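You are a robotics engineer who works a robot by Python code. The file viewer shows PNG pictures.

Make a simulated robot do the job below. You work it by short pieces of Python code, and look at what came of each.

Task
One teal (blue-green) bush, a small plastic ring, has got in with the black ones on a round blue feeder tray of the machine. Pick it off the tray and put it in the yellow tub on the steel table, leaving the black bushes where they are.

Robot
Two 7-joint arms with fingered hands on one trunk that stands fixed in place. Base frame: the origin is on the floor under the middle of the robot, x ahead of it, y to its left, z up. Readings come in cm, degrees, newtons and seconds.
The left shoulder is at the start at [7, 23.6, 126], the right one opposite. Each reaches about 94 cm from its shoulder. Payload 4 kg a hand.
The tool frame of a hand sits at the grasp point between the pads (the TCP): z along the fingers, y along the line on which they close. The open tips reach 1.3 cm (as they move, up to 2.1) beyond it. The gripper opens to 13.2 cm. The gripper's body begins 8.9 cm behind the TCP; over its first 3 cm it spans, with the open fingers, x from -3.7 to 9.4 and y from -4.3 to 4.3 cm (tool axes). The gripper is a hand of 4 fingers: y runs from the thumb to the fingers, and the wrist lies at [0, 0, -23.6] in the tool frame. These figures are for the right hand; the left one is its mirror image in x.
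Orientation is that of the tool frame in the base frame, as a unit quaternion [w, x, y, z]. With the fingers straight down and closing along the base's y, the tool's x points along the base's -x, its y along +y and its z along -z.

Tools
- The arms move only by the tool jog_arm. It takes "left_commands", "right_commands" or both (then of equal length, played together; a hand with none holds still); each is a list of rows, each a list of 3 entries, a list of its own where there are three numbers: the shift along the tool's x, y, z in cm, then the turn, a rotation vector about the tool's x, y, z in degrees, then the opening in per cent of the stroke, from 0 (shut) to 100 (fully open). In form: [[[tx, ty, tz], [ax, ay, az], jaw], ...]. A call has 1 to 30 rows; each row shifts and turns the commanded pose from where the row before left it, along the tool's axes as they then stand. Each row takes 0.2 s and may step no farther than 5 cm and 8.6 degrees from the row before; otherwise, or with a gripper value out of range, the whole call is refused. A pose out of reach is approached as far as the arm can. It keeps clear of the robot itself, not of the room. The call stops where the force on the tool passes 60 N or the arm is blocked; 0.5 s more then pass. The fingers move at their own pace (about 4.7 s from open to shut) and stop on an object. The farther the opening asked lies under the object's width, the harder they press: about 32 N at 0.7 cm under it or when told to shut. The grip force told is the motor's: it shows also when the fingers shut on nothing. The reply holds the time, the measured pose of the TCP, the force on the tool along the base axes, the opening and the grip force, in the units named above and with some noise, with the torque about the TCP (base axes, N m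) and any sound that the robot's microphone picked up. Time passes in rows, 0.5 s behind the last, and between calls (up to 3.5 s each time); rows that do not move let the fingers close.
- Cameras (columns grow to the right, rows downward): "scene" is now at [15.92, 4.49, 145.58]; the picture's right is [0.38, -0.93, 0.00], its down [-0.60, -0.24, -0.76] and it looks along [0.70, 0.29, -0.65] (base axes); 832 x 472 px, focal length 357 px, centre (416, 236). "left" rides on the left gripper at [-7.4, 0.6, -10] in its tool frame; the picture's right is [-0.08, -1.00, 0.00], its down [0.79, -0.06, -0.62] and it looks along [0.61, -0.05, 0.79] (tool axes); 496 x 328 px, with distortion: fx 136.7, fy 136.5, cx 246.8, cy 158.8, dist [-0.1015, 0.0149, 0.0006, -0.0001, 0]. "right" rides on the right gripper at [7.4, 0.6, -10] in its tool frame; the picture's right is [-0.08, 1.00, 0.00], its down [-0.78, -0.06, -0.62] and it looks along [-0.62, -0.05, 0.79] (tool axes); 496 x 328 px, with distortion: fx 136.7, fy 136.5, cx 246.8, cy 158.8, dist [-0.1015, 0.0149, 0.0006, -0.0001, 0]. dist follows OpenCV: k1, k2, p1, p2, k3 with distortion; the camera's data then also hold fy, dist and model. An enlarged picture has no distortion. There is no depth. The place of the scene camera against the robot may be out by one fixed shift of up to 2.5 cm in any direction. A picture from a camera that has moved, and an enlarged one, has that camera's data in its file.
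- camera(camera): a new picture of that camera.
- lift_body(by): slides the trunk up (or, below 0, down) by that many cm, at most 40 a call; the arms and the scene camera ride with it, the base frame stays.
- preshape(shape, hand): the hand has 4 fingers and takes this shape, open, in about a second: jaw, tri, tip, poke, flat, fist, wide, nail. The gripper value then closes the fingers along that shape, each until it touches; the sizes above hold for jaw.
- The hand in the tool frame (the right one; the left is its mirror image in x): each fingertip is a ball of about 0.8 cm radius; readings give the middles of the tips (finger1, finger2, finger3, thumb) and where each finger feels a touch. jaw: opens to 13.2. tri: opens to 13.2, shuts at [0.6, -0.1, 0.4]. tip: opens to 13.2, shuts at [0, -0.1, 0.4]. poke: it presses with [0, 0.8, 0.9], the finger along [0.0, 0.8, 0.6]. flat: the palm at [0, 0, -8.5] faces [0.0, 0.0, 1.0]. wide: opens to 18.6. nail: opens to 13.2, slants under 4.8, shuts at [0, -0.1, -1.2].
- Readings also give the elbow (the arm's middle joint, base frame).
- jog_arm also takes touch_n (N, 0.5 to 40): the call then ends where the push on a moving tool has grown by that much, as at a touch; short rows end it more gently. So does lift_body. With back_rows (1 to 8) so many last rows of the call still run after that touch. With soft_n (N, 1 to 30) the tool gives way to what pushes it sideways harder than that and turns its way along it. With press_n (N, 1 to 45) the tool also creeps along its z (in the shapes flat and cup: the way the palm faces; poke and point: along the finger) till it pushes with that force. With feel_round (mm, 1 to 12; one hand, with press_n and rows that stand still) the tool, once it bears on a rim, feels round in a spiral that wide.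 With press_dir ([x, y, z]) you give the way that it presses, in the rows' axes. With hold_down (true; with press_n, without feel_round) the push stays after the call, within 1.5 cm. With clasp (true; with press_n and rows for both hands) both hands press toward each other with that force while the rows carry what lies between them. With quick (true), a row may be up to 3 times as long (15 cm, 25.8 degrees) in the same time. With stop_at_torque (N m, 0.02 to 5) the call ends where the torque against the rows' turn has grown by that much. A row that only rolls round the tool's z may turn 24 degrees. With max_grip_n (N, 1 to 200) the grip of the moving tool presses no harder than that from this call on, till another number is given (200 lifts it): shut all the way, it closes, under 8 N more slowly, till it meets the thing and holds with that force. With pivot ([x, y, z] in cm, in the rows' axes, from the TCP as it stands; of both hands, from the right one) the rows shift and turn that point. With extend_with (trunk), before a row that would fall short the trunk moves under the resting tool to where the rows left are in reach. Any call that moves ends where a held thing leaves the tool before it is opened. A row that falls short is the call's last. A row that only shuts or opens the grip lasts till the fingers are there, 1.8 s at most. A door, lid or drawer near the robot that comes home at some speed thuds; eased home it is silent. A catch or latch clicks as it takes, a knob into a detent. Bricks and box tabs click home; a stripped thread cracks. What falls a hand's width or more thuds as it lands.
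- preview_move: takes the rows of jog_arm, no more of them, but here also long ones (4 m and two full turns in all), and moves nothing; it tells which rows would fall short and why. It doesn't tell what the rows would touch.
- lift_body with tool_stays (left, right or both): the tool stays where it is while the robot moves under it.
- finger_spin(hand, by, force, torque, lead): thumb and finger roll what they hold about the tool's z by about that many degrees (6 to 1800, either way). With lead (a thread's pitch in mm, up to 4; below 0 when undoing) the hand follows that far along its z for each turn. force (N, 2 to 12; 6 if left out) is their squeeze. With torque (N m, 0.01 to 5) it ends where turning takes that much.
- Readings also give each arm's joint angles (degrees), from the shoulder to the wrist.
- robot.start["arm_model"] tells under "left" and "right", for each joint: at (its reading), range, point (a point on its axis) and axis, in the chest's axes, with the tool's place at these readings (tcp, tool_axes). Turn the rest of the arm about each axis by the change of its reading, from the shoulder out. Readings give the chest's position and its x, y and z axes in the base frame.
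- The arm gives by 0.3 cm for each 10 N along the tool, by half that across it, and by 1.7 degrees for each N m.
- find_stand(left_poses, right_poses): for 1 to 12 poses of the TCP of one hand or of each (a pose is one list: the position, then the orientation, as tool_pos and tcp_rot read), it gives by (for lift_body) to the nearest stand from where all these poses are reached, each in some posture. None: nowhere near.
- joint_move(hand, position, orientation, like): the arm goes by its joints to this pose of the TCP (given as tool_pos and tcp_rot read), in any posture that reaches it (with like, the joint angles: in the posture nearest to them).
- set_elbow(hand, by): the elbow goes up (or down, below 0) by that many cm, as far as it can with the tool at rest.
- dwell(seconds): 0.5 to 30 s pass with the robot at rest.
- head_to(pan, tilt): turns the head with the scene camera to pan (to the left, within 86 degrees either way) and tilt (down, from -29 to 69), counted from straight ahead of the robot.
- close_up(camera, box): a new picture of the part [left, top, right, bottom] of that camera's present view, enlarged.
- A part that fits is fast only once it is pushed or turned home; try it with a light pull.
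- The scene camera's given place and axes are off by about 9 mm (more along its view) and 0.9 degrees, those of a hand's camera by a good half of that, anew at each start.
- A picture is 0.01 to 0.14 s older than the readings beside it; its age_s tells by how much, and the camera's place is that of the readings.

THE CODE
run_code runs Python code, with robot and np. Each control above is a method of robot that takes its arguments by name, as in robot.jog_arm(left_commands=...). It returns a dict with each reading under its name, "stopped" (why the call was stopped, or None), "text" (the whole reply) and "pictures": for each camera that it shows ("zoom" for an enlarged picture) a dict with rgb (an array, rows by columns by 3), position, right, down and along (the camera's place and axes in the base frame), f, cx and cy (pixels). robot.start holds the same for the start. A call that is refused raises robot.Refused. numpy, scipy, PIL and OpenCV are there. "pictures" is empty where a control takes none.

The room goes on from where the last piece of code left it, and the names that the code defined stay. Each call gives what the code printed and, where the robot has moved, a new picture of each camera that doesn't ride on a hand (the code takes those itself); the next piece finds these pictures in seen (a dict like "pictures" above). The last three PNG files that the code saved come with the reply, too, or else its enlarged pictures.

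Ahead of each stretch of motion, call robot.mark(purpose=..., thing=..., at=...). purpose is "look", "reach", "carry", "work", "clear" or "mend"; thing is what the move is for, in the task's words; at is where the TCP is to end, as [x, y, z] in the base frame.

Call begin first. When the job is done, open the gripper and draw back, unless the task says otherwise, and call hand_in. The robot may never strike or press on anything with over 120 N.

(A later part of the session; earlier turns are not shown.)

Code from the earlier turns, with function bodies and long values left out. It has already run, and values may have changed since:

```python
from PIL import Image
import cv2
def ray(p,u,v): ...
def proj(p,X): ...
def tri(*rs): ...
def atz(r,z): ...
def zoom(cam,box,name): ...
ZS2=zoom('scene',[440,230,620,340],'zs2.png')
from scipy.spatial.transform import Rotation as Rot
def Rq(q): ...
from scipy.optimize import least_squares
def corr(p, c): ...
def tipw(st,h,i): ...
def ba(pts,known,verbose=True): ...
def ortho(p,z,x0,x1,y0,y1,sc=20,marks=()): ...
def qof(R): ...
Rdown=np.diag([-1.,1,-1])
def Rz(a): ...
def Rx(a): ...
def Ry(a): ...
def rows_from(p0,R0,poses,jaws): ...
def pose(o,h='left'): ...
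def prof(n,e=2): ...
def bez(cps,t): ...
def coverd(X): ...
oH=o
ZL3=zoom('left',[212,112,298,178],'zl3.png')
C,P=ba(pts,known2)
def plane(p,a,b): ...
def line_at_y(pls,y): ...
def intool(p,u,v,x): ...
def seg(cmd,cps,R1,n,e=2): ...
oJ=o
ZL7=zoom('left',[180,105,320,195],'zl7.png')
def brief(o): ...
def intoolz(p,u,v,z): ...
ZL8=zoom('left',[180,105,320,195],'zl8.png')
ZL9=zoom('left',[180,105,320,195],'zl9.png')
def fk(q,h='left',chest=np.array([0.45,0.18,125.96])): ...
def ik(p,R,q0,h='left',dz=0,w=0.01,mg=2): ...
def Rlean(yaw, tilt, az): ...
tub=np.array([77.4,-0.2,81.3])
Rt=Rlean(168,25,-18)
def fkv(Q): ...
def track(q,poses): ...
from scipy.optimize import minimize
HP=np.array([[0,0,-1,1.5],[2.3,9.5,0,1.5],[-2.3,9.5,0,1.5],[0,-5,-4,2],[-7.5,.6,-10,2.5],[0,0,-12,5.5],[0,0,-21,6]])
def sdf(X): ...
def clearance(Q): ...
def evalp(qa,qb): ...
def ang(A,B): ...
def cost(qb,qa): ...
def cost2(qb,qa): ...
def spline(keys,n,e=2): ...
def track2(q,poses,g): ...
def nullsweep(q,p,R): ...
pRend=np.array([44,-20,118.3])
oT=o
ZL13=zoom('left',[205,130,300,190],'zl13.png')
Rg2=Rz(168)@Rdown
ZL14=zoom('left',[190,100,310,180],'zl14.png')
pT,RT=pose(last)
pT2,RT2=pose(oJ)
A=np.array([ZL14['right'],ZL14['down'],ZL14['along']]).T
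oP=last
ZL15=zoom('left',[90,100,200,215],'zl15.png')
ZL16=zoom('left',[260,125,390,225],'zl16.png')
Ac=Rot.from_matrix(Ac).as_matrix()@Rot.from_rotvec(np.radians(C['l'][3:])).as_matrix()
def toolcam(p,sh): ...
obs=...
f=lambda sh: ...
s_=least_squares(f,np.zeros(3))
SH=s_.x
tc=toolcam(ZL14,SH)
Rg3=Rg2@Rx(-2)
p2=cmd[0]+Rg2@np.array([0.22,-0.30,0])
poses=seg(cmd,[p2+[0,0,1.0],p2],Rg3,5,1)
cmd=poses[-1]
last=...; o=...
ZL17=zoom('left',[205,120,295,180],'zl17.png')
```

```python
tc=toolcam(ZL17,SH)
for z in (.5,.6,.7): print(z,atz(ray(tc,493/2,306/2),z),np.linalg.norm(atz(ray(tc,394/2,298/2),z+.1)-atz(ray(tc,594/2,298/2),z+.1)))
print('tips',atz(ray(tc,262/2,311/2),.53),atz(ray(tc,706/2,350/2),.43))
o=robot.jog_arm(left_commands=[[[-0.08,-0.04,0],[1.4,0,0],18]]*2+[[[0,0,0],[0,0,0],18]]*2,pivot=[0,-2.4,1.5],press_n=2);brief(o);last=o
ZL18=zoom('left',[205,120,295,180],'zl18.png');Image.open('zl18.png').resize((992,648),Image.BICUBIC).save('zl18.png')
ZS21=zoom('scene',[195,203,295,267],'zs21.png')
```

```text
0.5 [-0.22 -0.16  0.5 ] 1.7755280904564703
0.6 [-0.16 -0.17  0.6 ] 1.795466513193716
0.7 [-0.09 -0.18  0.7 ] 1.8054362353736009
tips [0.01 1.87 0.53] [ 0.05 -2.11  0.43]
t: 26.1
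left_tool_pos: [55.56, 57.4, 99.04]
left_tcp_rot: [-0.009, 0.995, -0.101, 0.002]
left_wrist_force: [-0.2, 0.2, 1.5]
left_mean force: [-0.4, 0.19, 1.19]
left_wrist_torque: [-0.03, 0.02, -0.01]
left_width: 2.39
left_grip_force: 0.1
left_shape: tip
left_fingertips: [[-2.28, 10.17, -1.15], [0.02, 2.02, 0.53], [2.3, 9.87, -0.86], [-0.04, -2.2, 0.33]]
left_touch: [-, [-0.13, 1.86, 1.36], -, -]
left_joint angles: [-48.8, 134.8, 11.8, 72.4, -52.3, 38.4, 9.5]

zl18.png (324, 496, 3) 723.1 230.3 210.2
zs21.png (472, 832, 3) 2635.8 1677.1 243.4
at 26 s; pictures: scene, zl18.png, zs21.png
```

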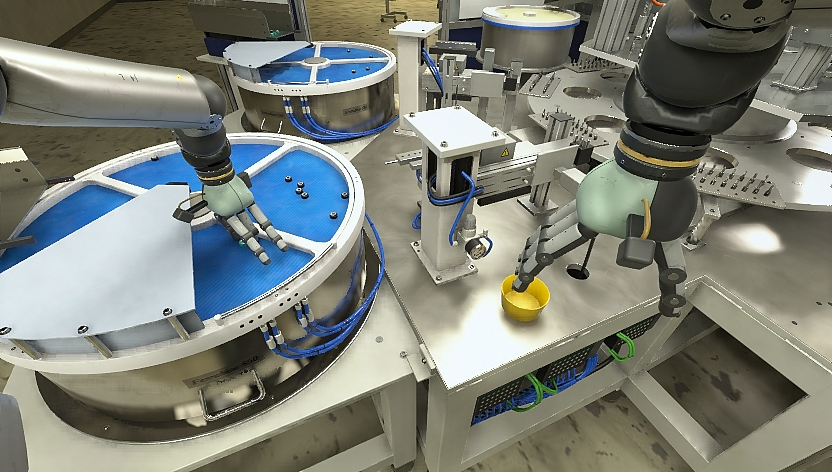

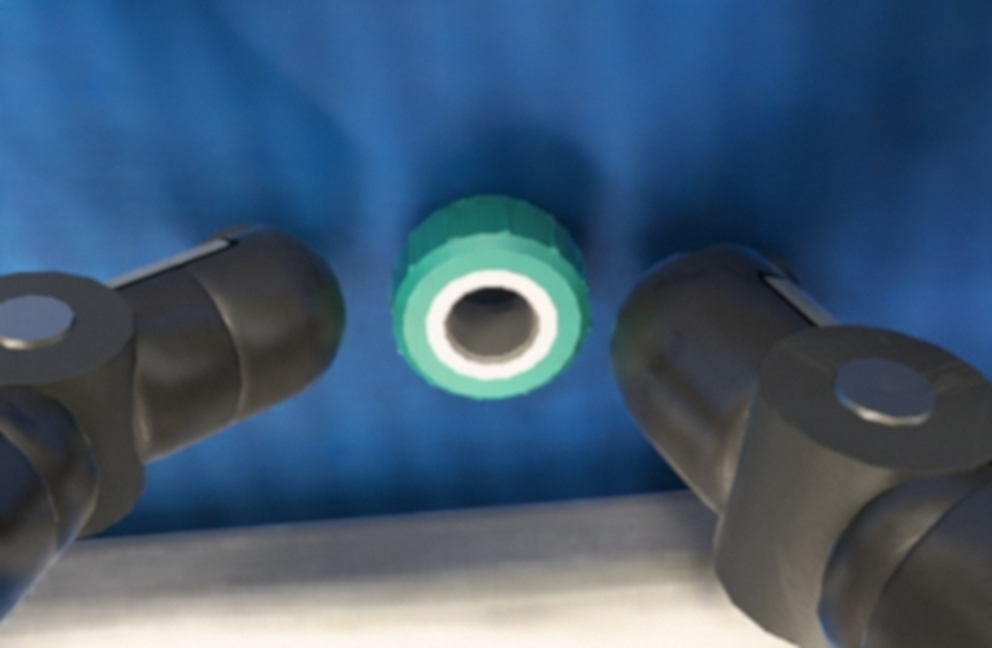

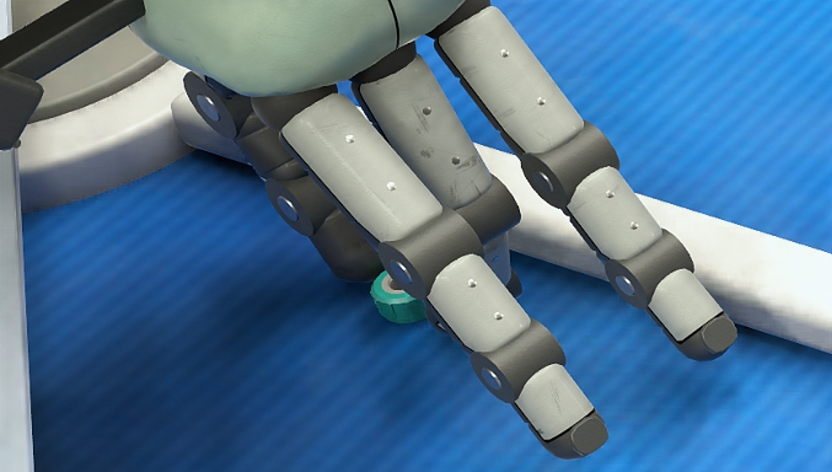

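```python
o=robot.jog_arm(left_commands=[[[0,0,0],[-0.9,0,0],18]]+[[[0,0,0],[0,0,0],18]]+[[[0,0,0],[0,0,0],0]]*3,pivot=[0,1.9,1.4],press_n=3,max_grip_n=3);brief(o);last=o
ZL19=zoom('left',[205,120,295,180],'zl19.png');Image.open('zl19.png').resize((992,648),Image.BICUBIC).save('zl19.png')
ZS22=zoom('scene',[195,203,295,267],'zs22.png')
```

```text
t: 28.0
left_tool_pos: [55.51, 57.41, 99.06]
left_tcp_rot: [-0.002, 0.995, -0.102, 0.0]
left_wrist_force: [0.2, 1.2, 1.4]
left_mean force: [0.18, 0.08, 3.31]
left_wrist_torque: [0.07, -0.02, -0.01]
left_width: 1.34
left_grip_force: 2.5
left_shape: tip
left_fingertips: [[-2.29, 9.17, -0.38], [0.04, 1.52, 0.58], [2.29, 9.23, -0.48], [0.01, -1.71, 0.32]]
left_touch: [-, [-0.07, 0.92, 0.73], -, [0.01, -1.22, 0.81]]
left_joint angles: [-49.1, 134.9, 11.7, 71.7, -52.3, 39.6, 9.0]

zl19.png (324, 496, 3) 723.1 230.3 210.2
zs22.png (472, 832, 3) 2635.8 1677.1 243.4
at 28 s; pictures: scene, zl19.png, zs22.png
```

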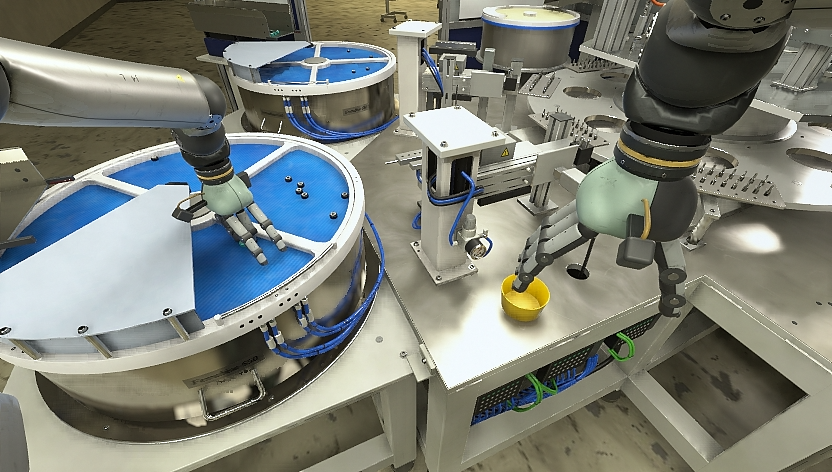

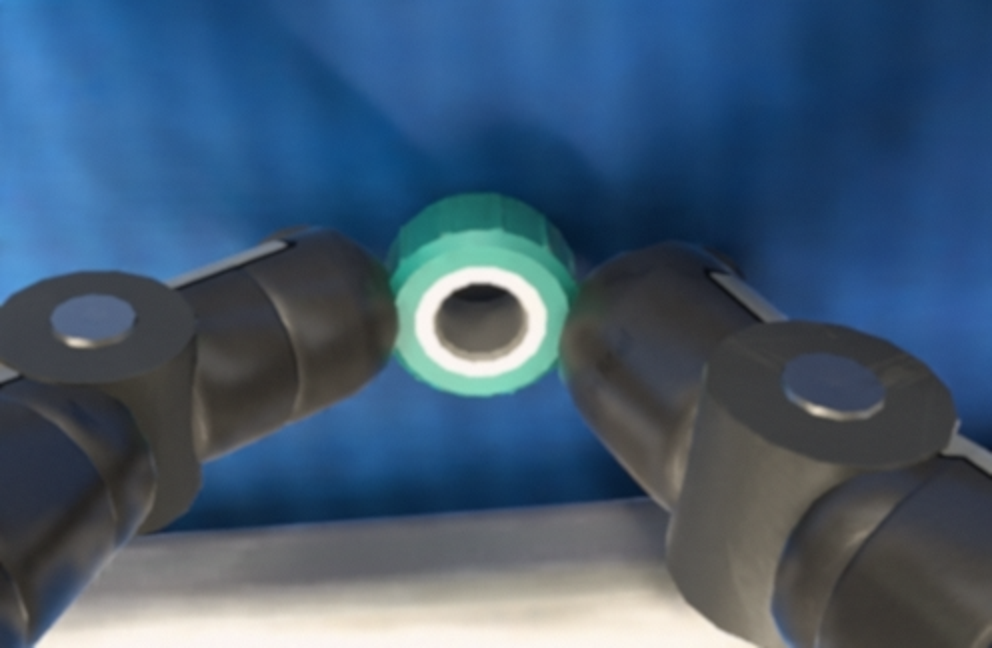

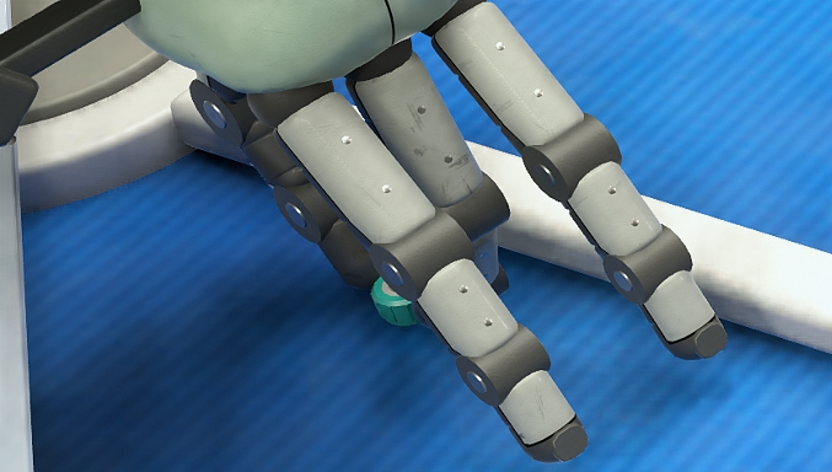

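```python
def ringc(p):
    im=p['rgb'].astype(float);m=(im.min(2)>205).astype(np.uint8)
    n,lab,stats,cen=cv2.connectedComponentsWithStats(m)
    best=None
    for i in range(1,n):
        x,y,w,h,a=stats[i]
        if 40<w<90 and 25<h<90:
            c=max(cv2.findContours((lab==i).astype(np.uint8),cv2.RETR_EXTERNAL,cv2.CHAIN_APPROX_NONE)[0],key=len)
            e=cv2.fitEllipse(c);best=np.round([*e[0],*e[1],e[2]],1)
    return best
def peek(name):
    p=robot.close_up(camera='left',box=[205,120,295,180])['pictures']['zoom']
    Image.fromarray(p['rgb']).resize((992,648),Image.BICUBIC).save(name);print(name,ringc(p));return p
print(ringc(ZL19))
o=robot.jog_arm(left_commands=[[[0,0,-0.4],[0,0,0],0],[[0,0,-0.6],[0,0,0],0]]);brief(o);last=o
A1=peek('a1.png')
if o['stopped'] is None:
    o=robot.dwell(seconds=2.5);brief(o);last=o
    A2=peek('a2.png')
ZS23=zoom('scene',[195,203,295,267],'zs23.png')
```

```text
[239.8 160.4  53.4  64.1  86.3]
t: 28.9
left_tool_pos: [55.59, 57.29, 99.89]
left_tcp_rot: [-0.001, 0.995, -0.102, 0.0]
left_wrist_force: [0.4, 0.7, 0.0]
left_wrist_torque: [0.01, -0.02, -0.02]
left_width: 1.3
left_grip_force: 2.9
left_shape: tip
left_fingertips: [[-2.29, 9.1, -0.44], [-0.01, 1.5, 0.59], [2.27, 9.2, -0.47], [0.01, -1.71, 0.32]]
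left_touch: [-, [-0.12, 0.95, 0.62], -, [-0.04, -1.02, 0.63]]
left_joint angles: [-48.1, 135.3, 11.2, 71.5, -53.0, 40.4, 8.6]

a1.png [238.5 159.5  49.3  58.7  88.1]
t: 31.4
left_tool_pos: [55.6, 57.3, 99.87]
left_tcp_rot: [-0.001, 0.995, -0.102, 0.0]
left_wrist_force: [0.9, 0.3, 1.0]
left_mean force: [-0.1, 0.13, -0.03]
left_wrist_torque: [-0.02, 0.01, 0.0]
left_width: 1.3
left_grip_force: 3.1
left_shape: tip
left_fingertips: [[-2.29, 9.1, -0.44], [-0.01, 1.5, 0.59], [2.27, 9.2, -0.47], [0.01, -1.71, 0.32]]
left_touch: [-, [-0.16, 0.93, 0.62], -, [-0.08, -0.99, 0.61]]
left_joint angles: [-48.1, 135.3, 11.2, 71.5, -53.0, 40.4, 8.6]

a2.png [238.2 159.7  48.8  58.   90.1]
zs23.png (472, 832, 3) 2635.8 1677.1 243.4
at 31 s; pictures: scene, a1.png, a2.png, zs23.png
```

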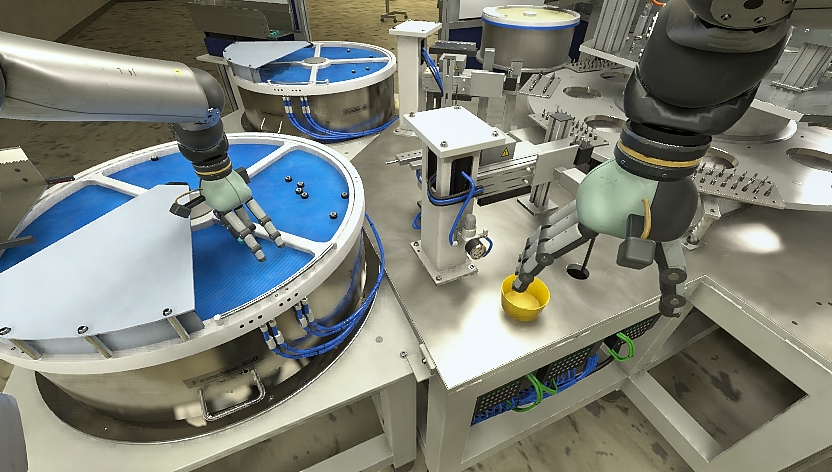

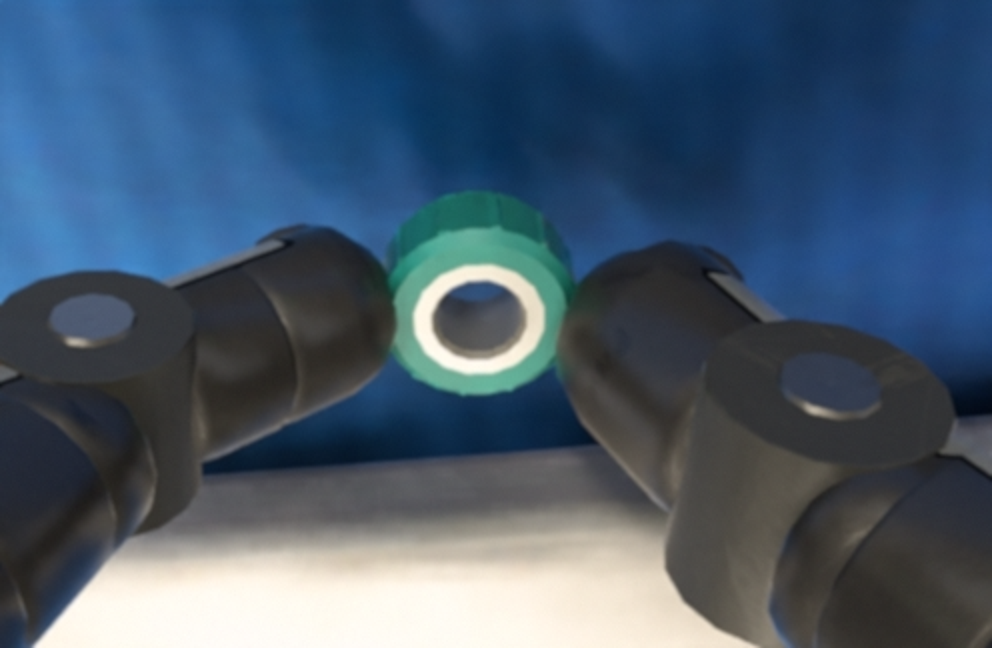

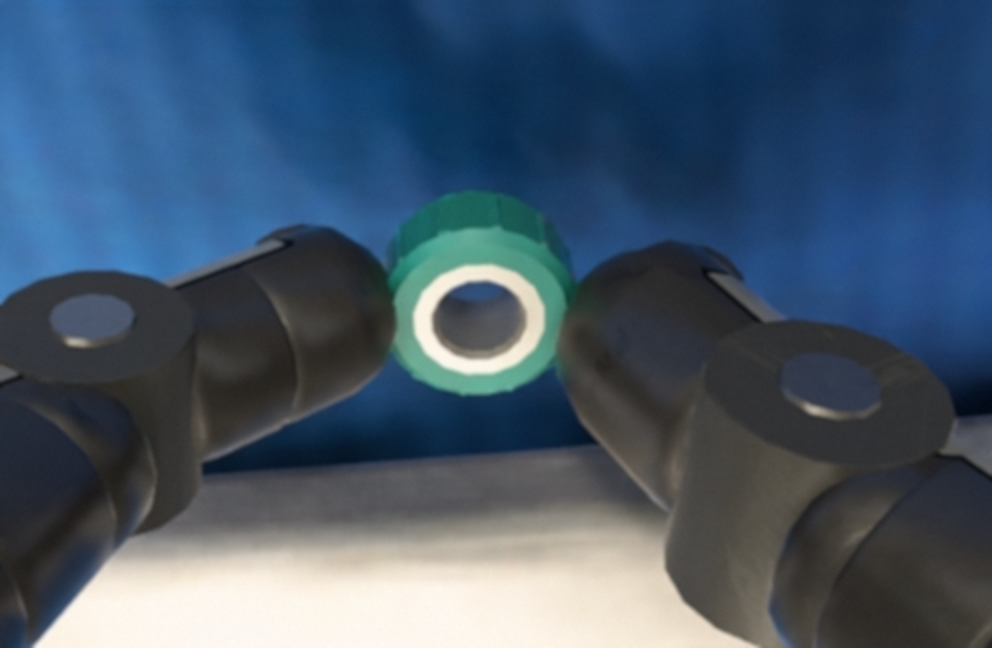

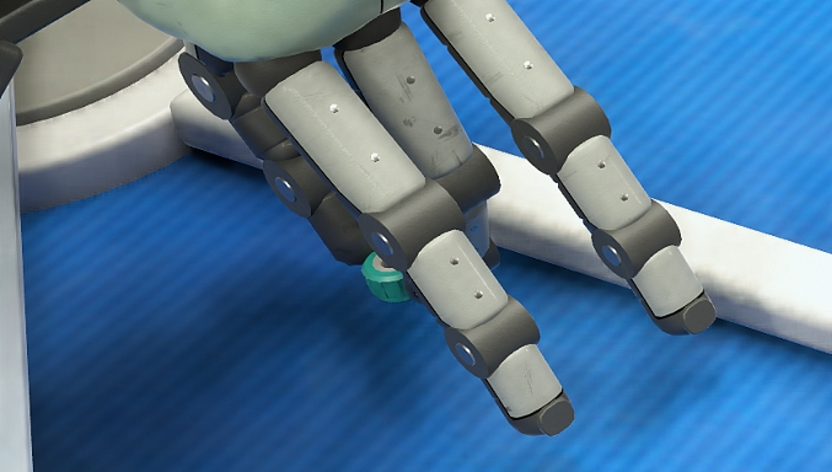

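```python
curR=pose(last,'right')
robot.mark(purpose='clear',thing='way to the yellow tub (right hand)',at=pRend.tolist())
o=robot.jog_arm(right_commands=rows_from(*curR,seg(curR,[pRend],Rdown,8),[100]*8));brief(o);last=o
print(o['right_tool_pos'],o['right_elbow'])
A3=peek('a3.png')
cur=pose(last)
keys=[cur,([55.4,56.5,106],Rlean(168,2,-40)),([53.5,50,110.5],Rlean(168,18,-40)),([46,37,112],Rlean(168,45,-40)),([58,16,112],Rlean(168,37,-29)),([71,3,104],Rlean(168,27,-20)),([75.5,0.3,90],Rt)]
ps30=spline(keys,30)
print(robot.preview_move(left_commands=rows_from(*cur,ps30,[0]*30))['text'])
print(np.round([(sdf(p+HP[:,:3]@R.T)-HP[:,3]).min() for p,R in ps30],0))
```

```text
t: 33.9
left_tool_pos: [55.58, 57.28, 99.89]
left_tcp_rot: [-0.001, 0.995, -0.102, 0.0]
left_wrist_force: [0.3, 0.1, 0.1]
left_wrist_torque: [0.0, -0.01, -0.03]
left_width: 1.3
left_grip_force: 2.9
left_shape: tip
left_fingertips: [[-2.29, 9.1, -0.44], [-0.01, 1.5, 0.59], [2.27, 9.2, -0.47], [0.01, -1.71, 0.32]]
left_touch: [-, [-0.18, 0.86, 0.55], -, [-0.02, -0.97, 0.54]]
left_joint angles: [-48.2, 135.4, 11.2, 71.3, -53.0, 40.6, 8.5]
right joints allow a turn about the tool's z of: [100.0, -250.0]

[43.75, -20.2, 118.45] [22.34, -41.77, 151.31]
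a3.png [237.6 160.   48.1  56.1  91.1]
every row is in reach
left fingertips at the last pose, as now bent (base frame): [[71.1, -8.0, 89.7], [75.2, -1.1, 89.4], [75.1, -8.9, 91.6], [75.8, 2.0, 89.5]]
[-2. -0.  3.  5.  7.  8.  8.  6.  6.  5.  7.  9. 10. 10. 12. 13. 15. 15.
 13. 12. 11. 11. 11. 11. 11. 10. 10. 10. 10.  9.]
at 34 s; pictures: scene, a3.png
```

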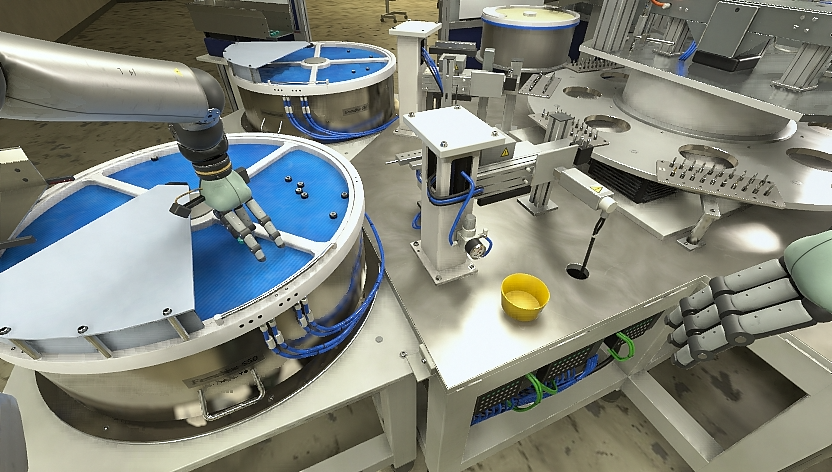

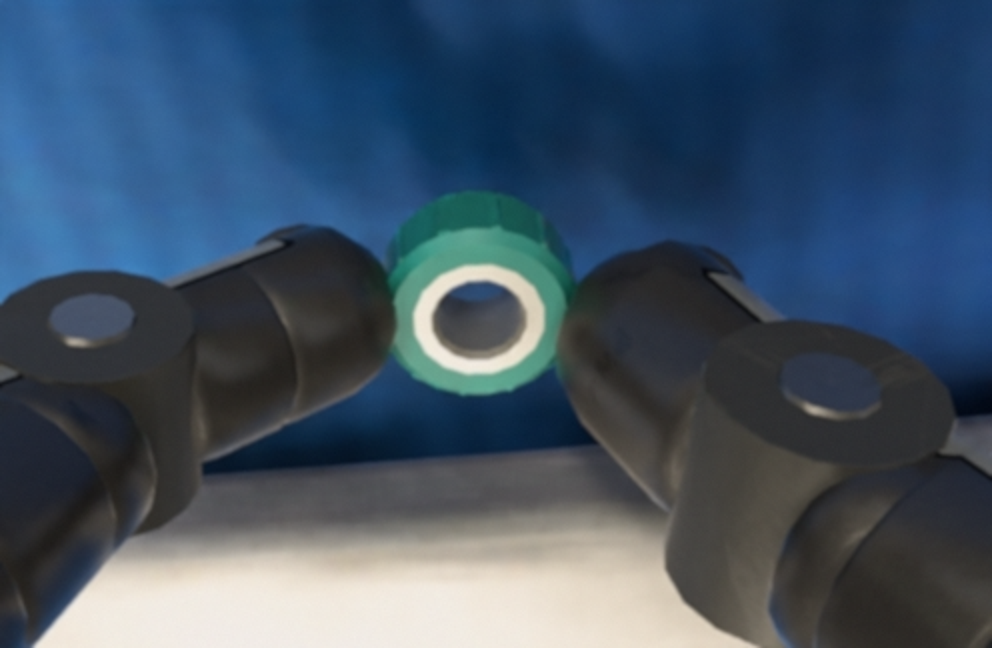

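```python
robot.mark(purpose='carry',thing='teal bush',at=[77.4,-0.2,81.3])
ps1=spline(keys[:3],13,4)
rows1=rows_from(*cur,ps1,[0]*13);print([round(np.linalg.norm(r[0]),1) for r in rows1])
o=robot.jog_arm(left_commands=rows1,max_grip_n=3);brief(o);last=o;cmd=ps1[-1]
A4=peek('a4.png')
if o['stopped'] is None:
    ps2=spline(keys[2:5],26,4)
    print(robot.preview_move(left_commands=rows_from(*cmd,ps2+[keys[5],keys[6],(tub,Rt)],[0]*29))['text'])
```

```text
[np.float64(0.4), np.float64(0.8), np.float64(1.1), np.float64(1.4), np.float64(1.6), np.float64(1.3), np.float64(1.3), np.float64(1.5), np.float64(1.6), np.float64(1.4), np.float64(1.1), np.float64(0.8), np.float64(0.4)]
t: 36.8
left_tool_pos: [53.44, 50.14, 110.6]
left_tcp_rot: [0.086, 0.982, -0.105, 0.128]
left_wrist_force: [-0.3, 0.3, 0.8]
left_wrist_torque: [-0.01, -0.01, 0.01]
left_width: 1.3
left_grip_force: 3.1
left_shape: tip
left_fingertips: [[-2.29, 9.1, -0.44], [-0.01, 1.5, 0.59], [2.27, 9.2, -0.47], [0.01, -1.71, 0.32]]
left_touch: [-, [-0.15, 0.96, 0.64], -, [-0.07, -1.02, 0.54]]
left_joint angles: [-18.9, 122.3, 11.4, 91.6, -58.3, 36.5, 12.4]

a4.png [145.4 263.2   7.   58.9 135. ]
every row is in reach
left fingertips at the last pose, as now bent (base frame): [[73.0, -8.5, 81.0], [77.1, -1.6, 80.7], [77.1, -9.4, 82.9], [77.8, 1.5, 80.8]]
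at 37 s; pictures: scene, a4.png
```

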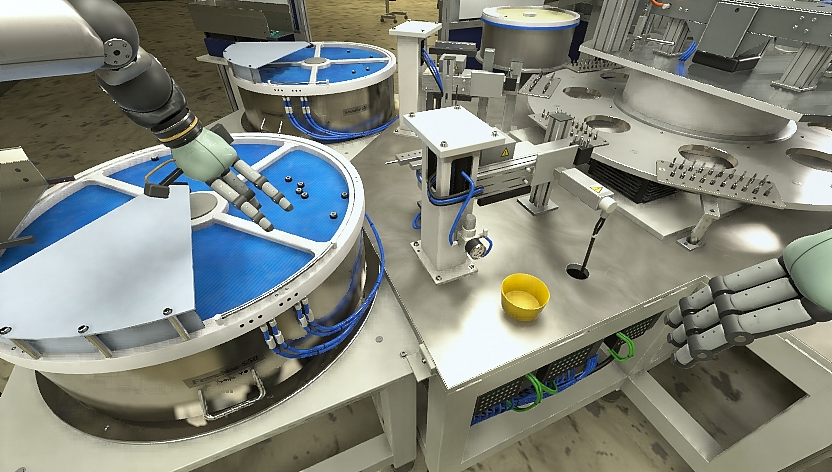

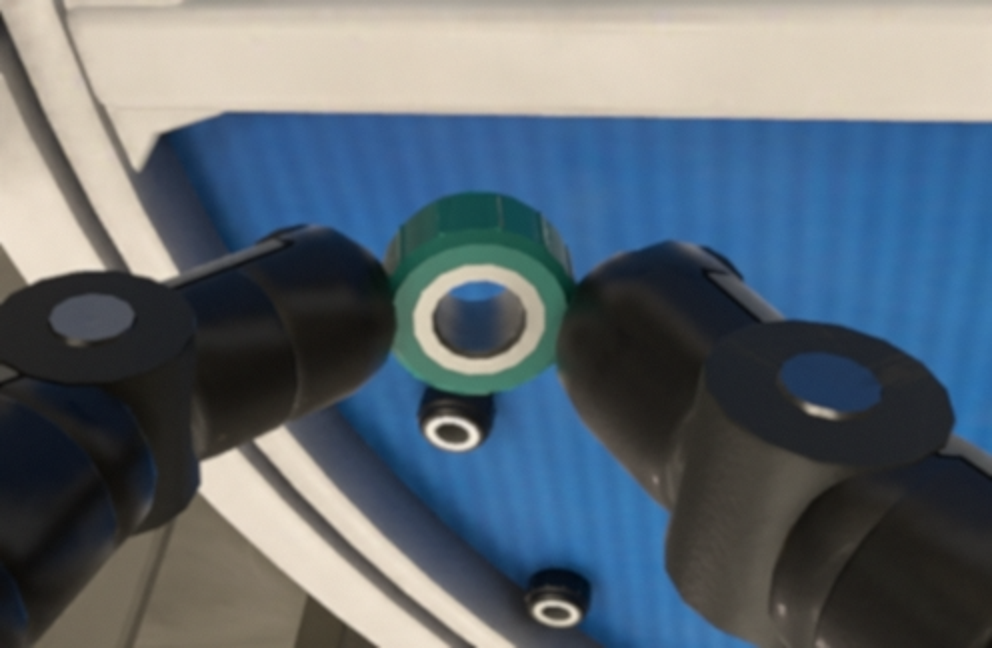

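```python
o=robot.jog_arm(left_commands=rows_from(*cmd,ps2,[0]*26),max_grip_n=3);brief(o);last=o;cmd=ps2[-1]
L6=robot.camera(camera='left')['pictures']['left'];oM=o
u,v=proj(L6,[77.4,-0.2,83]);print(u,v)
ZL20=zoom('left',[int(u-45),int(v-30),int(u+45),int(v+30)],'zl20.png');Image.open('zl20.png').resize((992,648),Image.BICUBIC).save('zl20.png')
if o['stopped'] is None and o['left_width']>1.15:
    ps3=spline(keys[4:],24,4);rows3=rows_from(*cmd,ps3,[0]*24)
    t=robot.preview_move(left_commands=rows_from(*cmd,ps3+[(tub,Rt)],[0]*25))['text'];print(t)
    if t.startswith('every row'):
        o=robot.jog_arm(left_commands=rows3,max_grip_n=3);brief(o);last=o;cmd=ps3[-1]
ZL21=zoom('left',[160,70,340,200],'zl21.png');Image.open('zl21.png').resize((992,648),Image.BICUBIC).save('zl21.png')
ZS24=zoom('scene',[420,200,640,350],'zs24.png')
```

```text
t: 43.3
left_tool_pos: [57.77, 16.21, 111.97]
left_tcp_rot: [0.127, 0.942, -0.102, 0.292]
left_wrist_force: [0.4, 0.6, 0.3]
left_wrist_torque: [-0.03, 0.01, 0.01]
left_width: 1.3
left_grip_force: 3.1
left_shape: tip
left_fingertips: [[-2.29, 9.1, -0.44], [-0.01, 1.5, 0.59], [2.27, 9.2, -0.47], [0.01, -1.71, 0.32]]
left_touch: [-, [-0.07, 0.86, 0.55], -, [0.07, -0.87, 0.63]]
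left_joint angles: [88.1, 52.1, -63.4, 120.0, -82.6, -11.1, 53.0]

231.07598358247415 87.12762687722059
zl20.png (324, 496, 3) 647.3 330.2 524.8
every row is in reach
left fingertips at the last pose, as now bent (base frame): [[73.1, -8.5, 81.0], [77.2, -1.7, 80.7], [77.1, -9.4, 82.9], [77.8, 1.5, 80.8]]
t: 49.0
left_tool_pos: [75.39, 0.46, 89.71]
left_tcp_rot: [0.042, 0.971, -0.103, 0.213]
left_wrist_force: [0.6, 0.3, -0.4]
left_wrist_torque: [0.01, -0.02, 0.01]
left_width: 1.3
left_grip_force: 3.9
left_shape: tip
left_fingertips: [[-2.29, 9.1, -0.44], [-0.01, 1.5, 0.59], [2.27, 9.2, -0.47], [0.01, -1.71, 0.32]]
left_touch: [-, [-0.07, 0.89, 0.55], -, [0.04, -0.92, 0.6]]
left_joint angles: [87.3, 4.4, -101.4, 51.3, -57.3, -7.8, 35.0]

zl21.png (324, 496, 3) 312.5 239.0 224.3
zs24.png (472, 832, 3) 1124.6 57.3 113.3
at 49 s; pictures: scene, zl20.png, zl21.png, zs24.png
```

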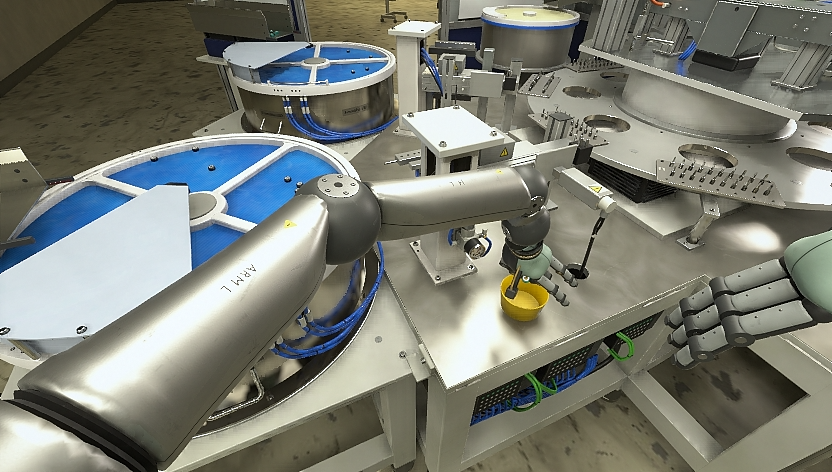

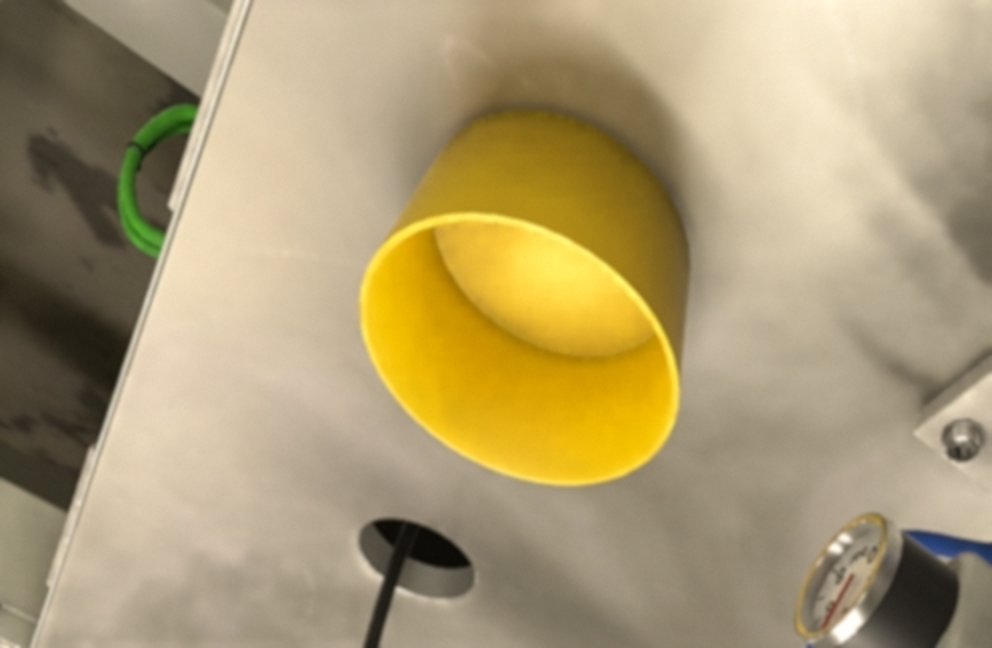

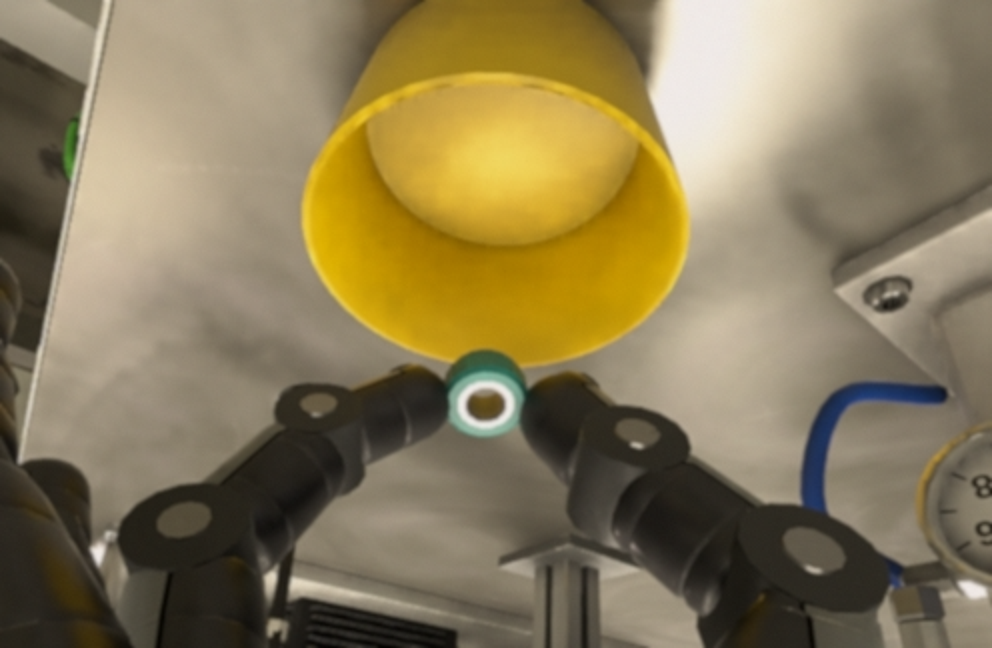

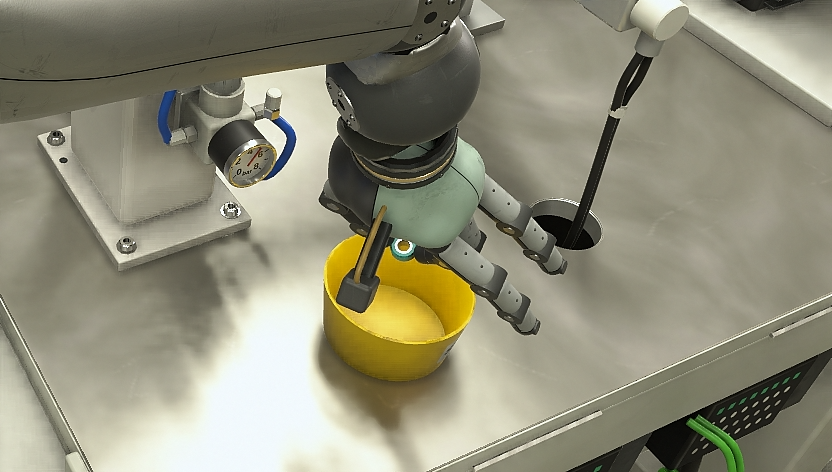

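```python
l20=corr(ZL20,C['l']);l21=corr(ZL21,C['l']);s2=corr(ZS2,C['s'])
rim=[(l21,u/2,v/2) for u,v in [(302,212),(689,222),(490,72),(545,365),(400,346),(350,118),(640,122),(650,312),(330,285)]]
rim+=[(l20,u/2,v/2) for u,v in [(360,305),(679,398),(470,213),(570,486),(620,275),(430,432)]]
rim+=[(s2,u,v) for u,v in [(294,248),(500,280),(370,187),(425,342)]]
f=lambda x:[np.linalg.norm((lambda o,d:o+d*(x[2]-o[2])/d[2])(*ray(p,u,v))[:2]-x[:2])-x[3] for p,u,v in rim]
s_=least_squares(f,[77,0,83,5.5]);TB=s_.x;print(TB.round(2),np.round(s_.fun,2))
bot=[(l21,u/2,v/2) for u,v in [(505,245),(380,170),(625,180)]]+[(l20,u/2,v/2) for u,v in [(590,357),(450,272)]]
f2=lambda x:[np.linalg.norm((lambda o,d:o+d*(x[0]-o[2])/d[2])(*ray(p,u,v))[:2]-TB[:2])-x[1] for p,u,v in bot]
print('floor z, r',least_squares(f2,[77,4.7]).x)
tc=toolcam(ZL21,SH)
def atx(r,x):
    o,d=r;return (o+d*(x-o[0])/d[0]).round(2)
kn=[atx(ray(tc,319/2,404/2),-1.0),atx(ray(tc,184/2,519/2),-1.1),atx(ray(tc,637/2,432/2),-1.2),atx(ray(tc,814/2,548/2),-1.3)]
print(kn)
def handpts(op):
    ch=[([0,1.5+op,.59,.85],[0,kn[0][1]+op,kn[0][2],1.25],[0,kn[1][1]+op*.7,kn[1][2],1.45],[0,3.3,-8.5,1.3]),
        ([0,-1.7-op,.4,1.1],[0,kn[2][1]-op,kn[2][2],1.5],[0,kn[3][1]-op*.7,kn[3][2],1.7],[0,-3.3,-8.5,1.4])]
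    for x in (-2.3,2.3): ch.append(([x,9.1,-.44,.9],[x,7.7,-2.3,1.25],[x,5.9,-4.9,1.45],[x,3.3,-8.5,1.3]))
    out=[]
    for c in ch:
        c=np.array(c)
        for a,b in zip(c[:-1],c[1:]): out+=list(np.linspace(a,b,6))
    out.append([-7.5,.6,-10,2.3])
    return np.array(out)
def rimclear(p,R,op=.5):
    H=handpts(op);X=p+H[:,:3]@R.T
    r=np.hypot(X[:,0]-TB[0],X[:,1]-TB[1]);dz=X[:,2]-TB[2]
    rw=TB[3]-0.1+np.minimum(dz,0)*0.1
    return (np.hypot(r-rw,np.maximum(dz,0))-H[:,3]-0.1).min()
for dz in (1,1.5,2,2.5,3):
    s_=minimize(lambda x:-rimclear(np.array([x[0],x[1],TB[2]-dz]),Rt),TB[:2],method='Nelder-Mead');print(dz,s_.x.round(2),round(-s_.fun,2))
```

```text
[78.15 -0.31 82.55  5.58] [ 0.12 -0.12  0.04 -0.03  0.09  0.1   0.02 -0.19 -0.05 -0.04  0.02 -0.04
  0.07  0.   -0.    0.15 -0.17  0.1  -0.06]
floor z, r [77.40380413  4.4746379 ]
[array([-1.  ,  2.95, -1.22]), array([-1.1 ,  4.12, -4.24]), array([-1.2 , -2.48, -1.73]), array([-1.3 , -4.36, -4.34])]
1 [79.07 -0.63] 0.57
1.5 [79.18 -0.77] 0.3
2 [79.36 -0.89] 0.03
2.5 [79.57 -1.02] -0.24
3 [79.68 -1.14] -0.5
at 49 s; pictures: none, as the robot has not moved
```

```python
for yaw in (168,180,195):
  for tilt,az in ((25,-18),(22,-18),(25,-35)):
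    R=Rlean(yaw,tilt,az);row=[]
    for dz in (1,1.5,2,2.5):
        s_=minimize(lambda x:-rimclear(np.array([x[0],x[1],TB[2]-dz]),R,.4),TB[:2],method='Nelder-Mead');row.append((dz,s_.x.round(1).tolist(),round(-float(s_.fun),2)))
    q,e,_=ik(np.r_[s_.x,TB[2]-2],R,np.array(last['left_joint angles']))
    print(yaw,tilt,az,row,q.round(0),round(e,2))
```

```text
168 25 -18 [(1, [79.2, -0.7], 0.64), (1.5, [79.3, -0.8], 0.37), (2, [79.4, -0.9], 0.09), (2.5, [79.6, -1.0], -0.18)] [  77.  -17. -145.   14.  -32.   27.   53.] 0.88
168 22 -18 [(1, [79.0, -0.6], 0.68), (1.5, [79.1, -0.7], 0.41), (2, [79.2, -0.8], 0.14), (2.5, [79.4, -0.9], -0.12)] [  77.  -17. -145.   14.  -34.   29.   52.] 1.6
168 25 -35 [(1, [78.9, -1.2], 0.43), (1.5, [79.0, -1.4], 0.15), (2, [79.1, -1.6], -0.13), (2.5, [79.2, -1.7], -0.34)] [  77.  -14. -145.   14.  -26.   33.   56.] 0.77
180 25 -18 [(1, [79.0, -0.8], 0.5), (1.5, [79.3, -1.0], 0.22), (2, [79.4, -1.2], -0.05), (2.5, [79.5, -1.3], -0.3)] [  77.  -17. -145.   14.  -33.   26.   65.] 0.89
180 22 -18 [(1, [78.9, -0.8], 0.56), (1.5, [79.1, -0.9], 0.29), (2, [79.2, -1.0], 0.03), (2.5, [79.3, -1.2], -0.25)] [  77.  -17. -145.   14.  -34.   29.   64.] 1.62
180 25 -35 [(1, [79.1, -1.5], 0.3), (1.5, [79.1, -1.6], -0.04), (2, [79.1, -1.7], -0.25), (2.5, [78.3, -0.3], -1.45)] [  78.  -12. -134.   17.  -34.   27.   57.] 0.25
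195 25 -18 [(1, [79.3, -1.1], 0.32), (1.5, [79.4, -1.2], -0.01), (2, [2.7837421031176068e+45, 4.5942508422653264e+42], 2.7837458942601853e+45), (2.5, [2.7837421031176214e+45, 4.5942508422652886e+42], 2.7837458942601998e+45)] [  87.    4. -101.   51.  -57.   -8.   35.] 2.7837458942601998e+45
195 22 -18 [(1, [79.1, -1.0], 0.4), (1.5, [79.2, -1.1], 0.1), (2, [79.4, -1.2], -0.16), (2.5, [2.7837421031176068e+45, 4.5942508422653264e+42], 2.7837458942601853e+45)] [  87.    4. -101.   51.  -57.   -8.   35.] 2.7837458942601853e+45
195 25 -35 [(1, [79.2, -1.7], 0.16), (1.5, [2.7837421031176214e+45, 4.5942508422652886e+42], 2.7837458942601998e+45), (2, [3.599055044425353e+45, 1.3458773472836213e+42], 3.599055296072764e+45), (2.5, [-5.6252808902792375e+45, -1.8895119439378118e+43], 5.625312624208489e+45)] [  87.    4. -101.   51.  -57.   -8.   35.] 5.625312624208489e+45
at 49 s; pictures: none, as the robot has not moved
```

```python
for tilt,az in ((28,-15),(31,-15),(34,-15)):
  for p in ([79.0,-0.6,81.7],[78.5,-0.45,81.7]):
    R=Rlean(168,tilt,az);p=np.array(p)
    ps4=seg(cmd,[p+[-1.0,0.2,4],p],R,10,3)
    q,e,_=ik(p,R,np.array(last['left_joint angles']))
    print(tilt,p,round(rimclear(p,R,.45),2),round(min(rimclear(*x,0) for x in ps4),2),q.round(0),round(e,2),robot.preview_move(left_commands=rows_from(*cmd,ps4,[0]*10))['text'].split('\n')[0][:120], (p+R@[0,0,1.55]).round(1))
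```

```text
28 [79.  -0.6 81.7] 0.61 0.95 [  78.  -12. -117.   19.  -43.    6.   31.] 0.14 every row is in reach [79.7 -0.8 80.3]
28 [78.5  -0.45 81.7 ] 0.62 0.87 [  78.   -9. -111.   24.  -45.    0.   28.] 0.07 every row is in reach [79.2 -0.6 80.3]
31 [79.  -0.6 81.7] 0.6 0.88 [  77.   -6. -108.   30.  -42.   -5.   28.] 0.04 every row is in reach [79.8 -0.8 80.4]
31 [78.5  -0.45 81.7 ] 0.54 0.76 [  78.   -4. -108.   34.  -42.   -7.   29.] 0.02 every row is in reach [79.3 -0.7 80.4]
34 [79.  -0.6 81.7] 0.54 0.79 [  77.   -2. -108.   38.  -39.  -10.   29.] 0.01 every row is in reach [79.8 -0.8 80.4]
34 [78.5  -0.45 81.7 ] 0.43 0.65 [  78.   -0. -107.   41.  -39.  -12.   30.] 0.01 every row is in reach [79.3 -0.7 80.4]
at 49 s; pictures: scene
```

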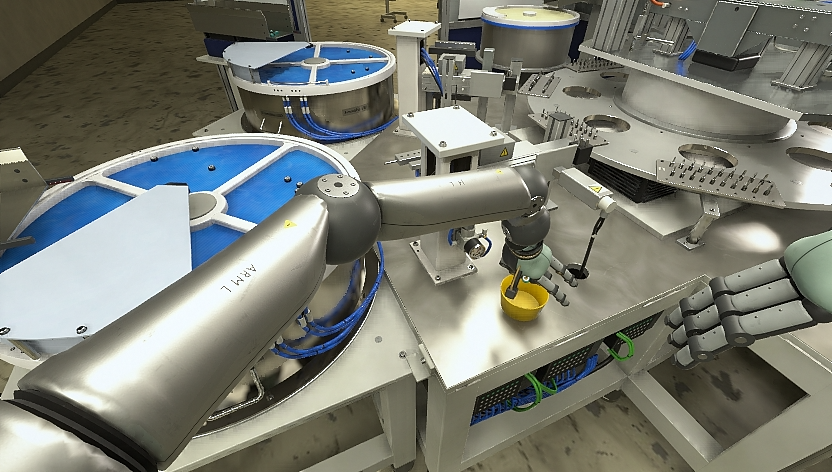

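```python
Rr=Rlean(168,30,-15);pr_=np.array([78.7,-0.55,81.7])
robot.mark(purpose='carry',thing='teal bush',at=pr_.tolist())
ps4=seg(cmd,[pr_+[-1.0,0.2,4],pr_],Rr,10,3)
o=robot.jog_arm(left_commands=rows_from(*cmd,ps4,[0]*10),max_grip_n=3);brief(o);last=o;cmd=ps4[-1]
ZL22=zoom('left',[140,70,360,240],'zl22.png');Image.open('zl22.png').resize((992,648),Image.BICUBIC).save('zl22.png')
ZS25=zoom('scene',[460,240,600,335],'zs25.png')
```

```text
t: 51.9
left_tool_pos: [78.57, -0.42, 81.63]
left_tcp_rot: [0.037, 0.96, -0.105, 0.256]
left_wrist_force: [0.4, 0.2, -0.2]
left_wrist_torque: [-0.04, 0.02, 0.0]
left_width: 1.3
left_grip_force: 2.9
left_shape: tip
left_fingertips: [[-2.29, 9.1, -0.44], [-0.01, 1.5, 0.59], [2.27, 9.2, -0.47], [0.01, -1.71, 0.32]]
left_touch: [-, [-0.08, 0.85, 0.63], -, [0.03, -0.9, 0.65]]
left_joint angles: [77.9, -3.9, -106.2, 32.9, -44.1, -7.0, 26.8]

zl22.png (324, 496, 3) 231.5 240.8 170.2
zs25.png (472, 832, 3) 1775.7 -150.4 -19.9
at 52 s; pictures: scene, zl22.png, zs25.png
```

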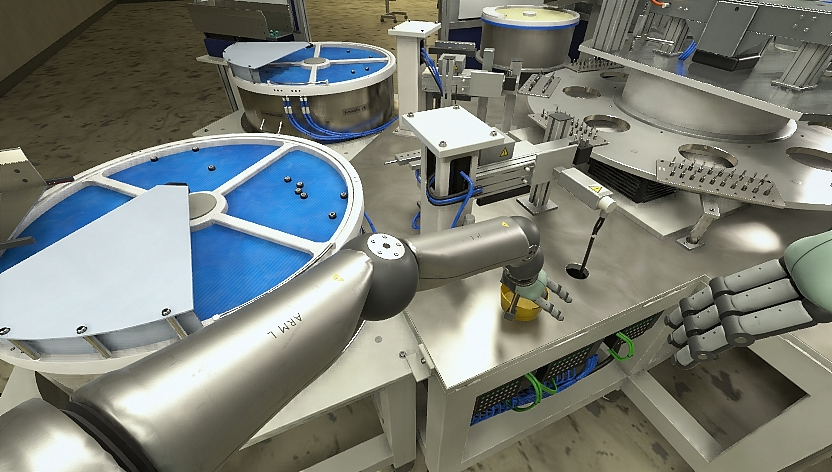

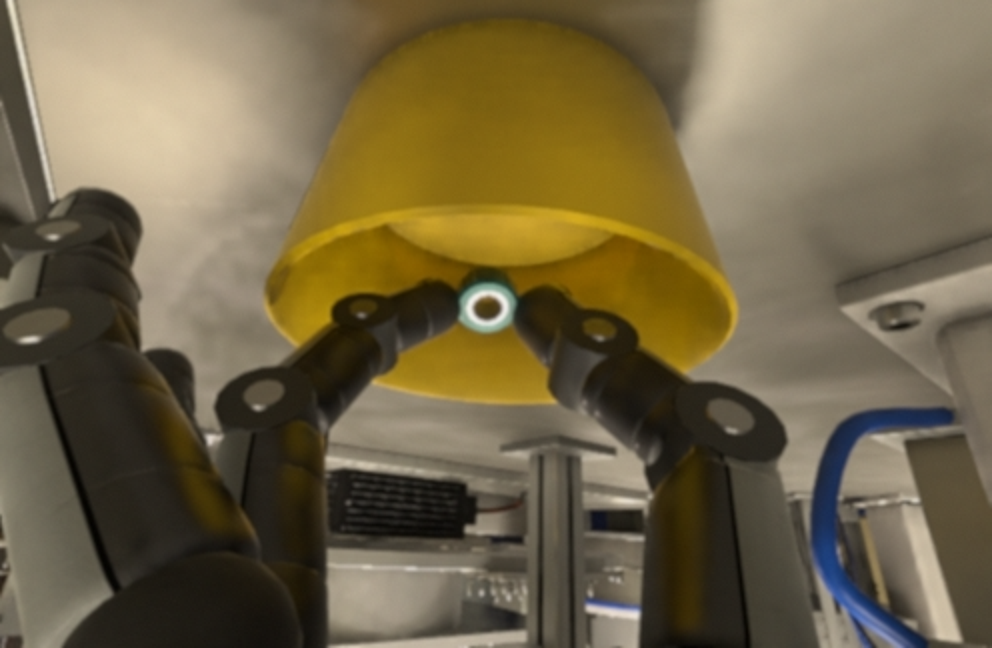

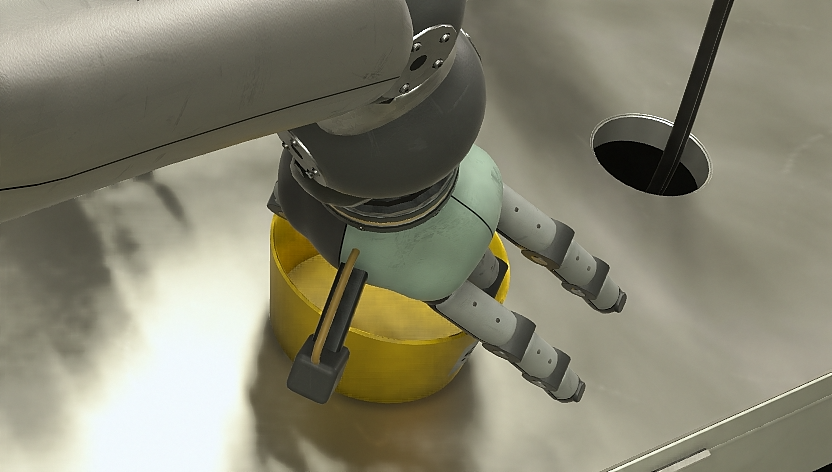

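```python
pe=np.array([67,1.5,102.])
robot.mark(purpose='clear',thing='teal bush',at=pe.tolist())
o=robot.jog_arm(left_commands=[[[0,0,0],[0,0,0],18.5]]);brief(o);last=o
ZL23=zoom('left',[140,70,360,240],'zl23.png');Image.open('zl23.png').resize((992,648),Image.BICUBIC).save('zl23.png')
if o['left_width']>2.0:
    ps5=seg(cmd,[cmd[0]+[-1.5,0.3,9],pe],Rr,20,2)
    jw=[18.5]*4+list(np.linspace(18.5,100,15)[1:])+[100]*2
    print([round(rimclear(*x,(j*.132-1.3)/2),1) for x,j in zip(ps5,jw)])
    o=robot.jog_arm(left_commands=rows_from(*cmd,ps5,jw));brief(o);last=o;cmd=ps5[-1]
    L7=robot.camera(camera='left')['pictures']['left'];u,v=proj(L7,[78.2,-0.3,81])
    ZL24=zoom('left',[int(u-60),int(v-40),int(u+60),int(v+40)],'zl24.png');Image.open('zl24.png').resize((992,648),Image.BICUBIC).save('zl24.png')
ZS26=zoom('scene',[440,230,620,340],'zs26.png')
```

```text
t: 53.6
left_tool_pos: [78.55, -0.46, 81.62]
left_tcp_rot: [0.037, 0.96, -0.105, 0.256]
left_wrist_force: [0.0, -0.3, 0.6]
left_mean force: [-0.08, -0.12, 0.06]
left_wrist_torque: [-0.02, 0.02, -0.03]
left_width: 2.41
left_grip_force: 0.1
left_shape: tip
left_fingertips: [[-2.23, 10.23, -1.13], [0.0, 1.97, 0.52], [2.39, 10.22, -1.14], [-0.02, -2.26, 0.39]]
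left_joint angles: [77.9, -3.9, -106.2, 32.9, -44.1, -6.9, 26.7]

zl23.png (324, 496, 3) 231.5 240.8 170.2
[np.float64(0.6), np.float64(0.9), np.float64(1.6), np.float64(2.4), np.float64(2.9), np.float64(3.4), np.float64(4.2), np.float64(5.0), np.float64(6.0), np.float64(7.1), np.float64(8.2), np.float64(9.4), np.float64(10.6), np.float64(11.9), np.float64(13.3), np.float64(14.7), np.float64(16.2), np.float64(17.7), np.float64(18.7), np.float64(19.2)]
t: 58.7
left_tool_pos: [66.77, 1.58, 101.72]
left_tcp_rot: [0.037, 0.96, -0.105, 0.256]
left_wrist_force: [-1.1, 0.6, 0.4]
left_wrist_torque: [0.01, 0.01, 0.01]
left_width: 13.19
left_grip_force: 0.1
left_shape: tip
left_fingertips: [[-2.3, 9.86, -0.87], [-0.02, 7.45, 0.52], [2.39, 10.22, -1.14], [0.05, -7.61, 0.39]]
left_joint angles: [97.4, 18.7, -93.7, 88.7, -71.3, -17.6, 55.7]

zl24.png (324, 496, 3) 491.2 226.6 417.4
zs26.png (472, 832, 3) 1533.6 -73.2 25.7
at 59 s; pictures: scene, zl23.png, zl24.png, zs26.png
```

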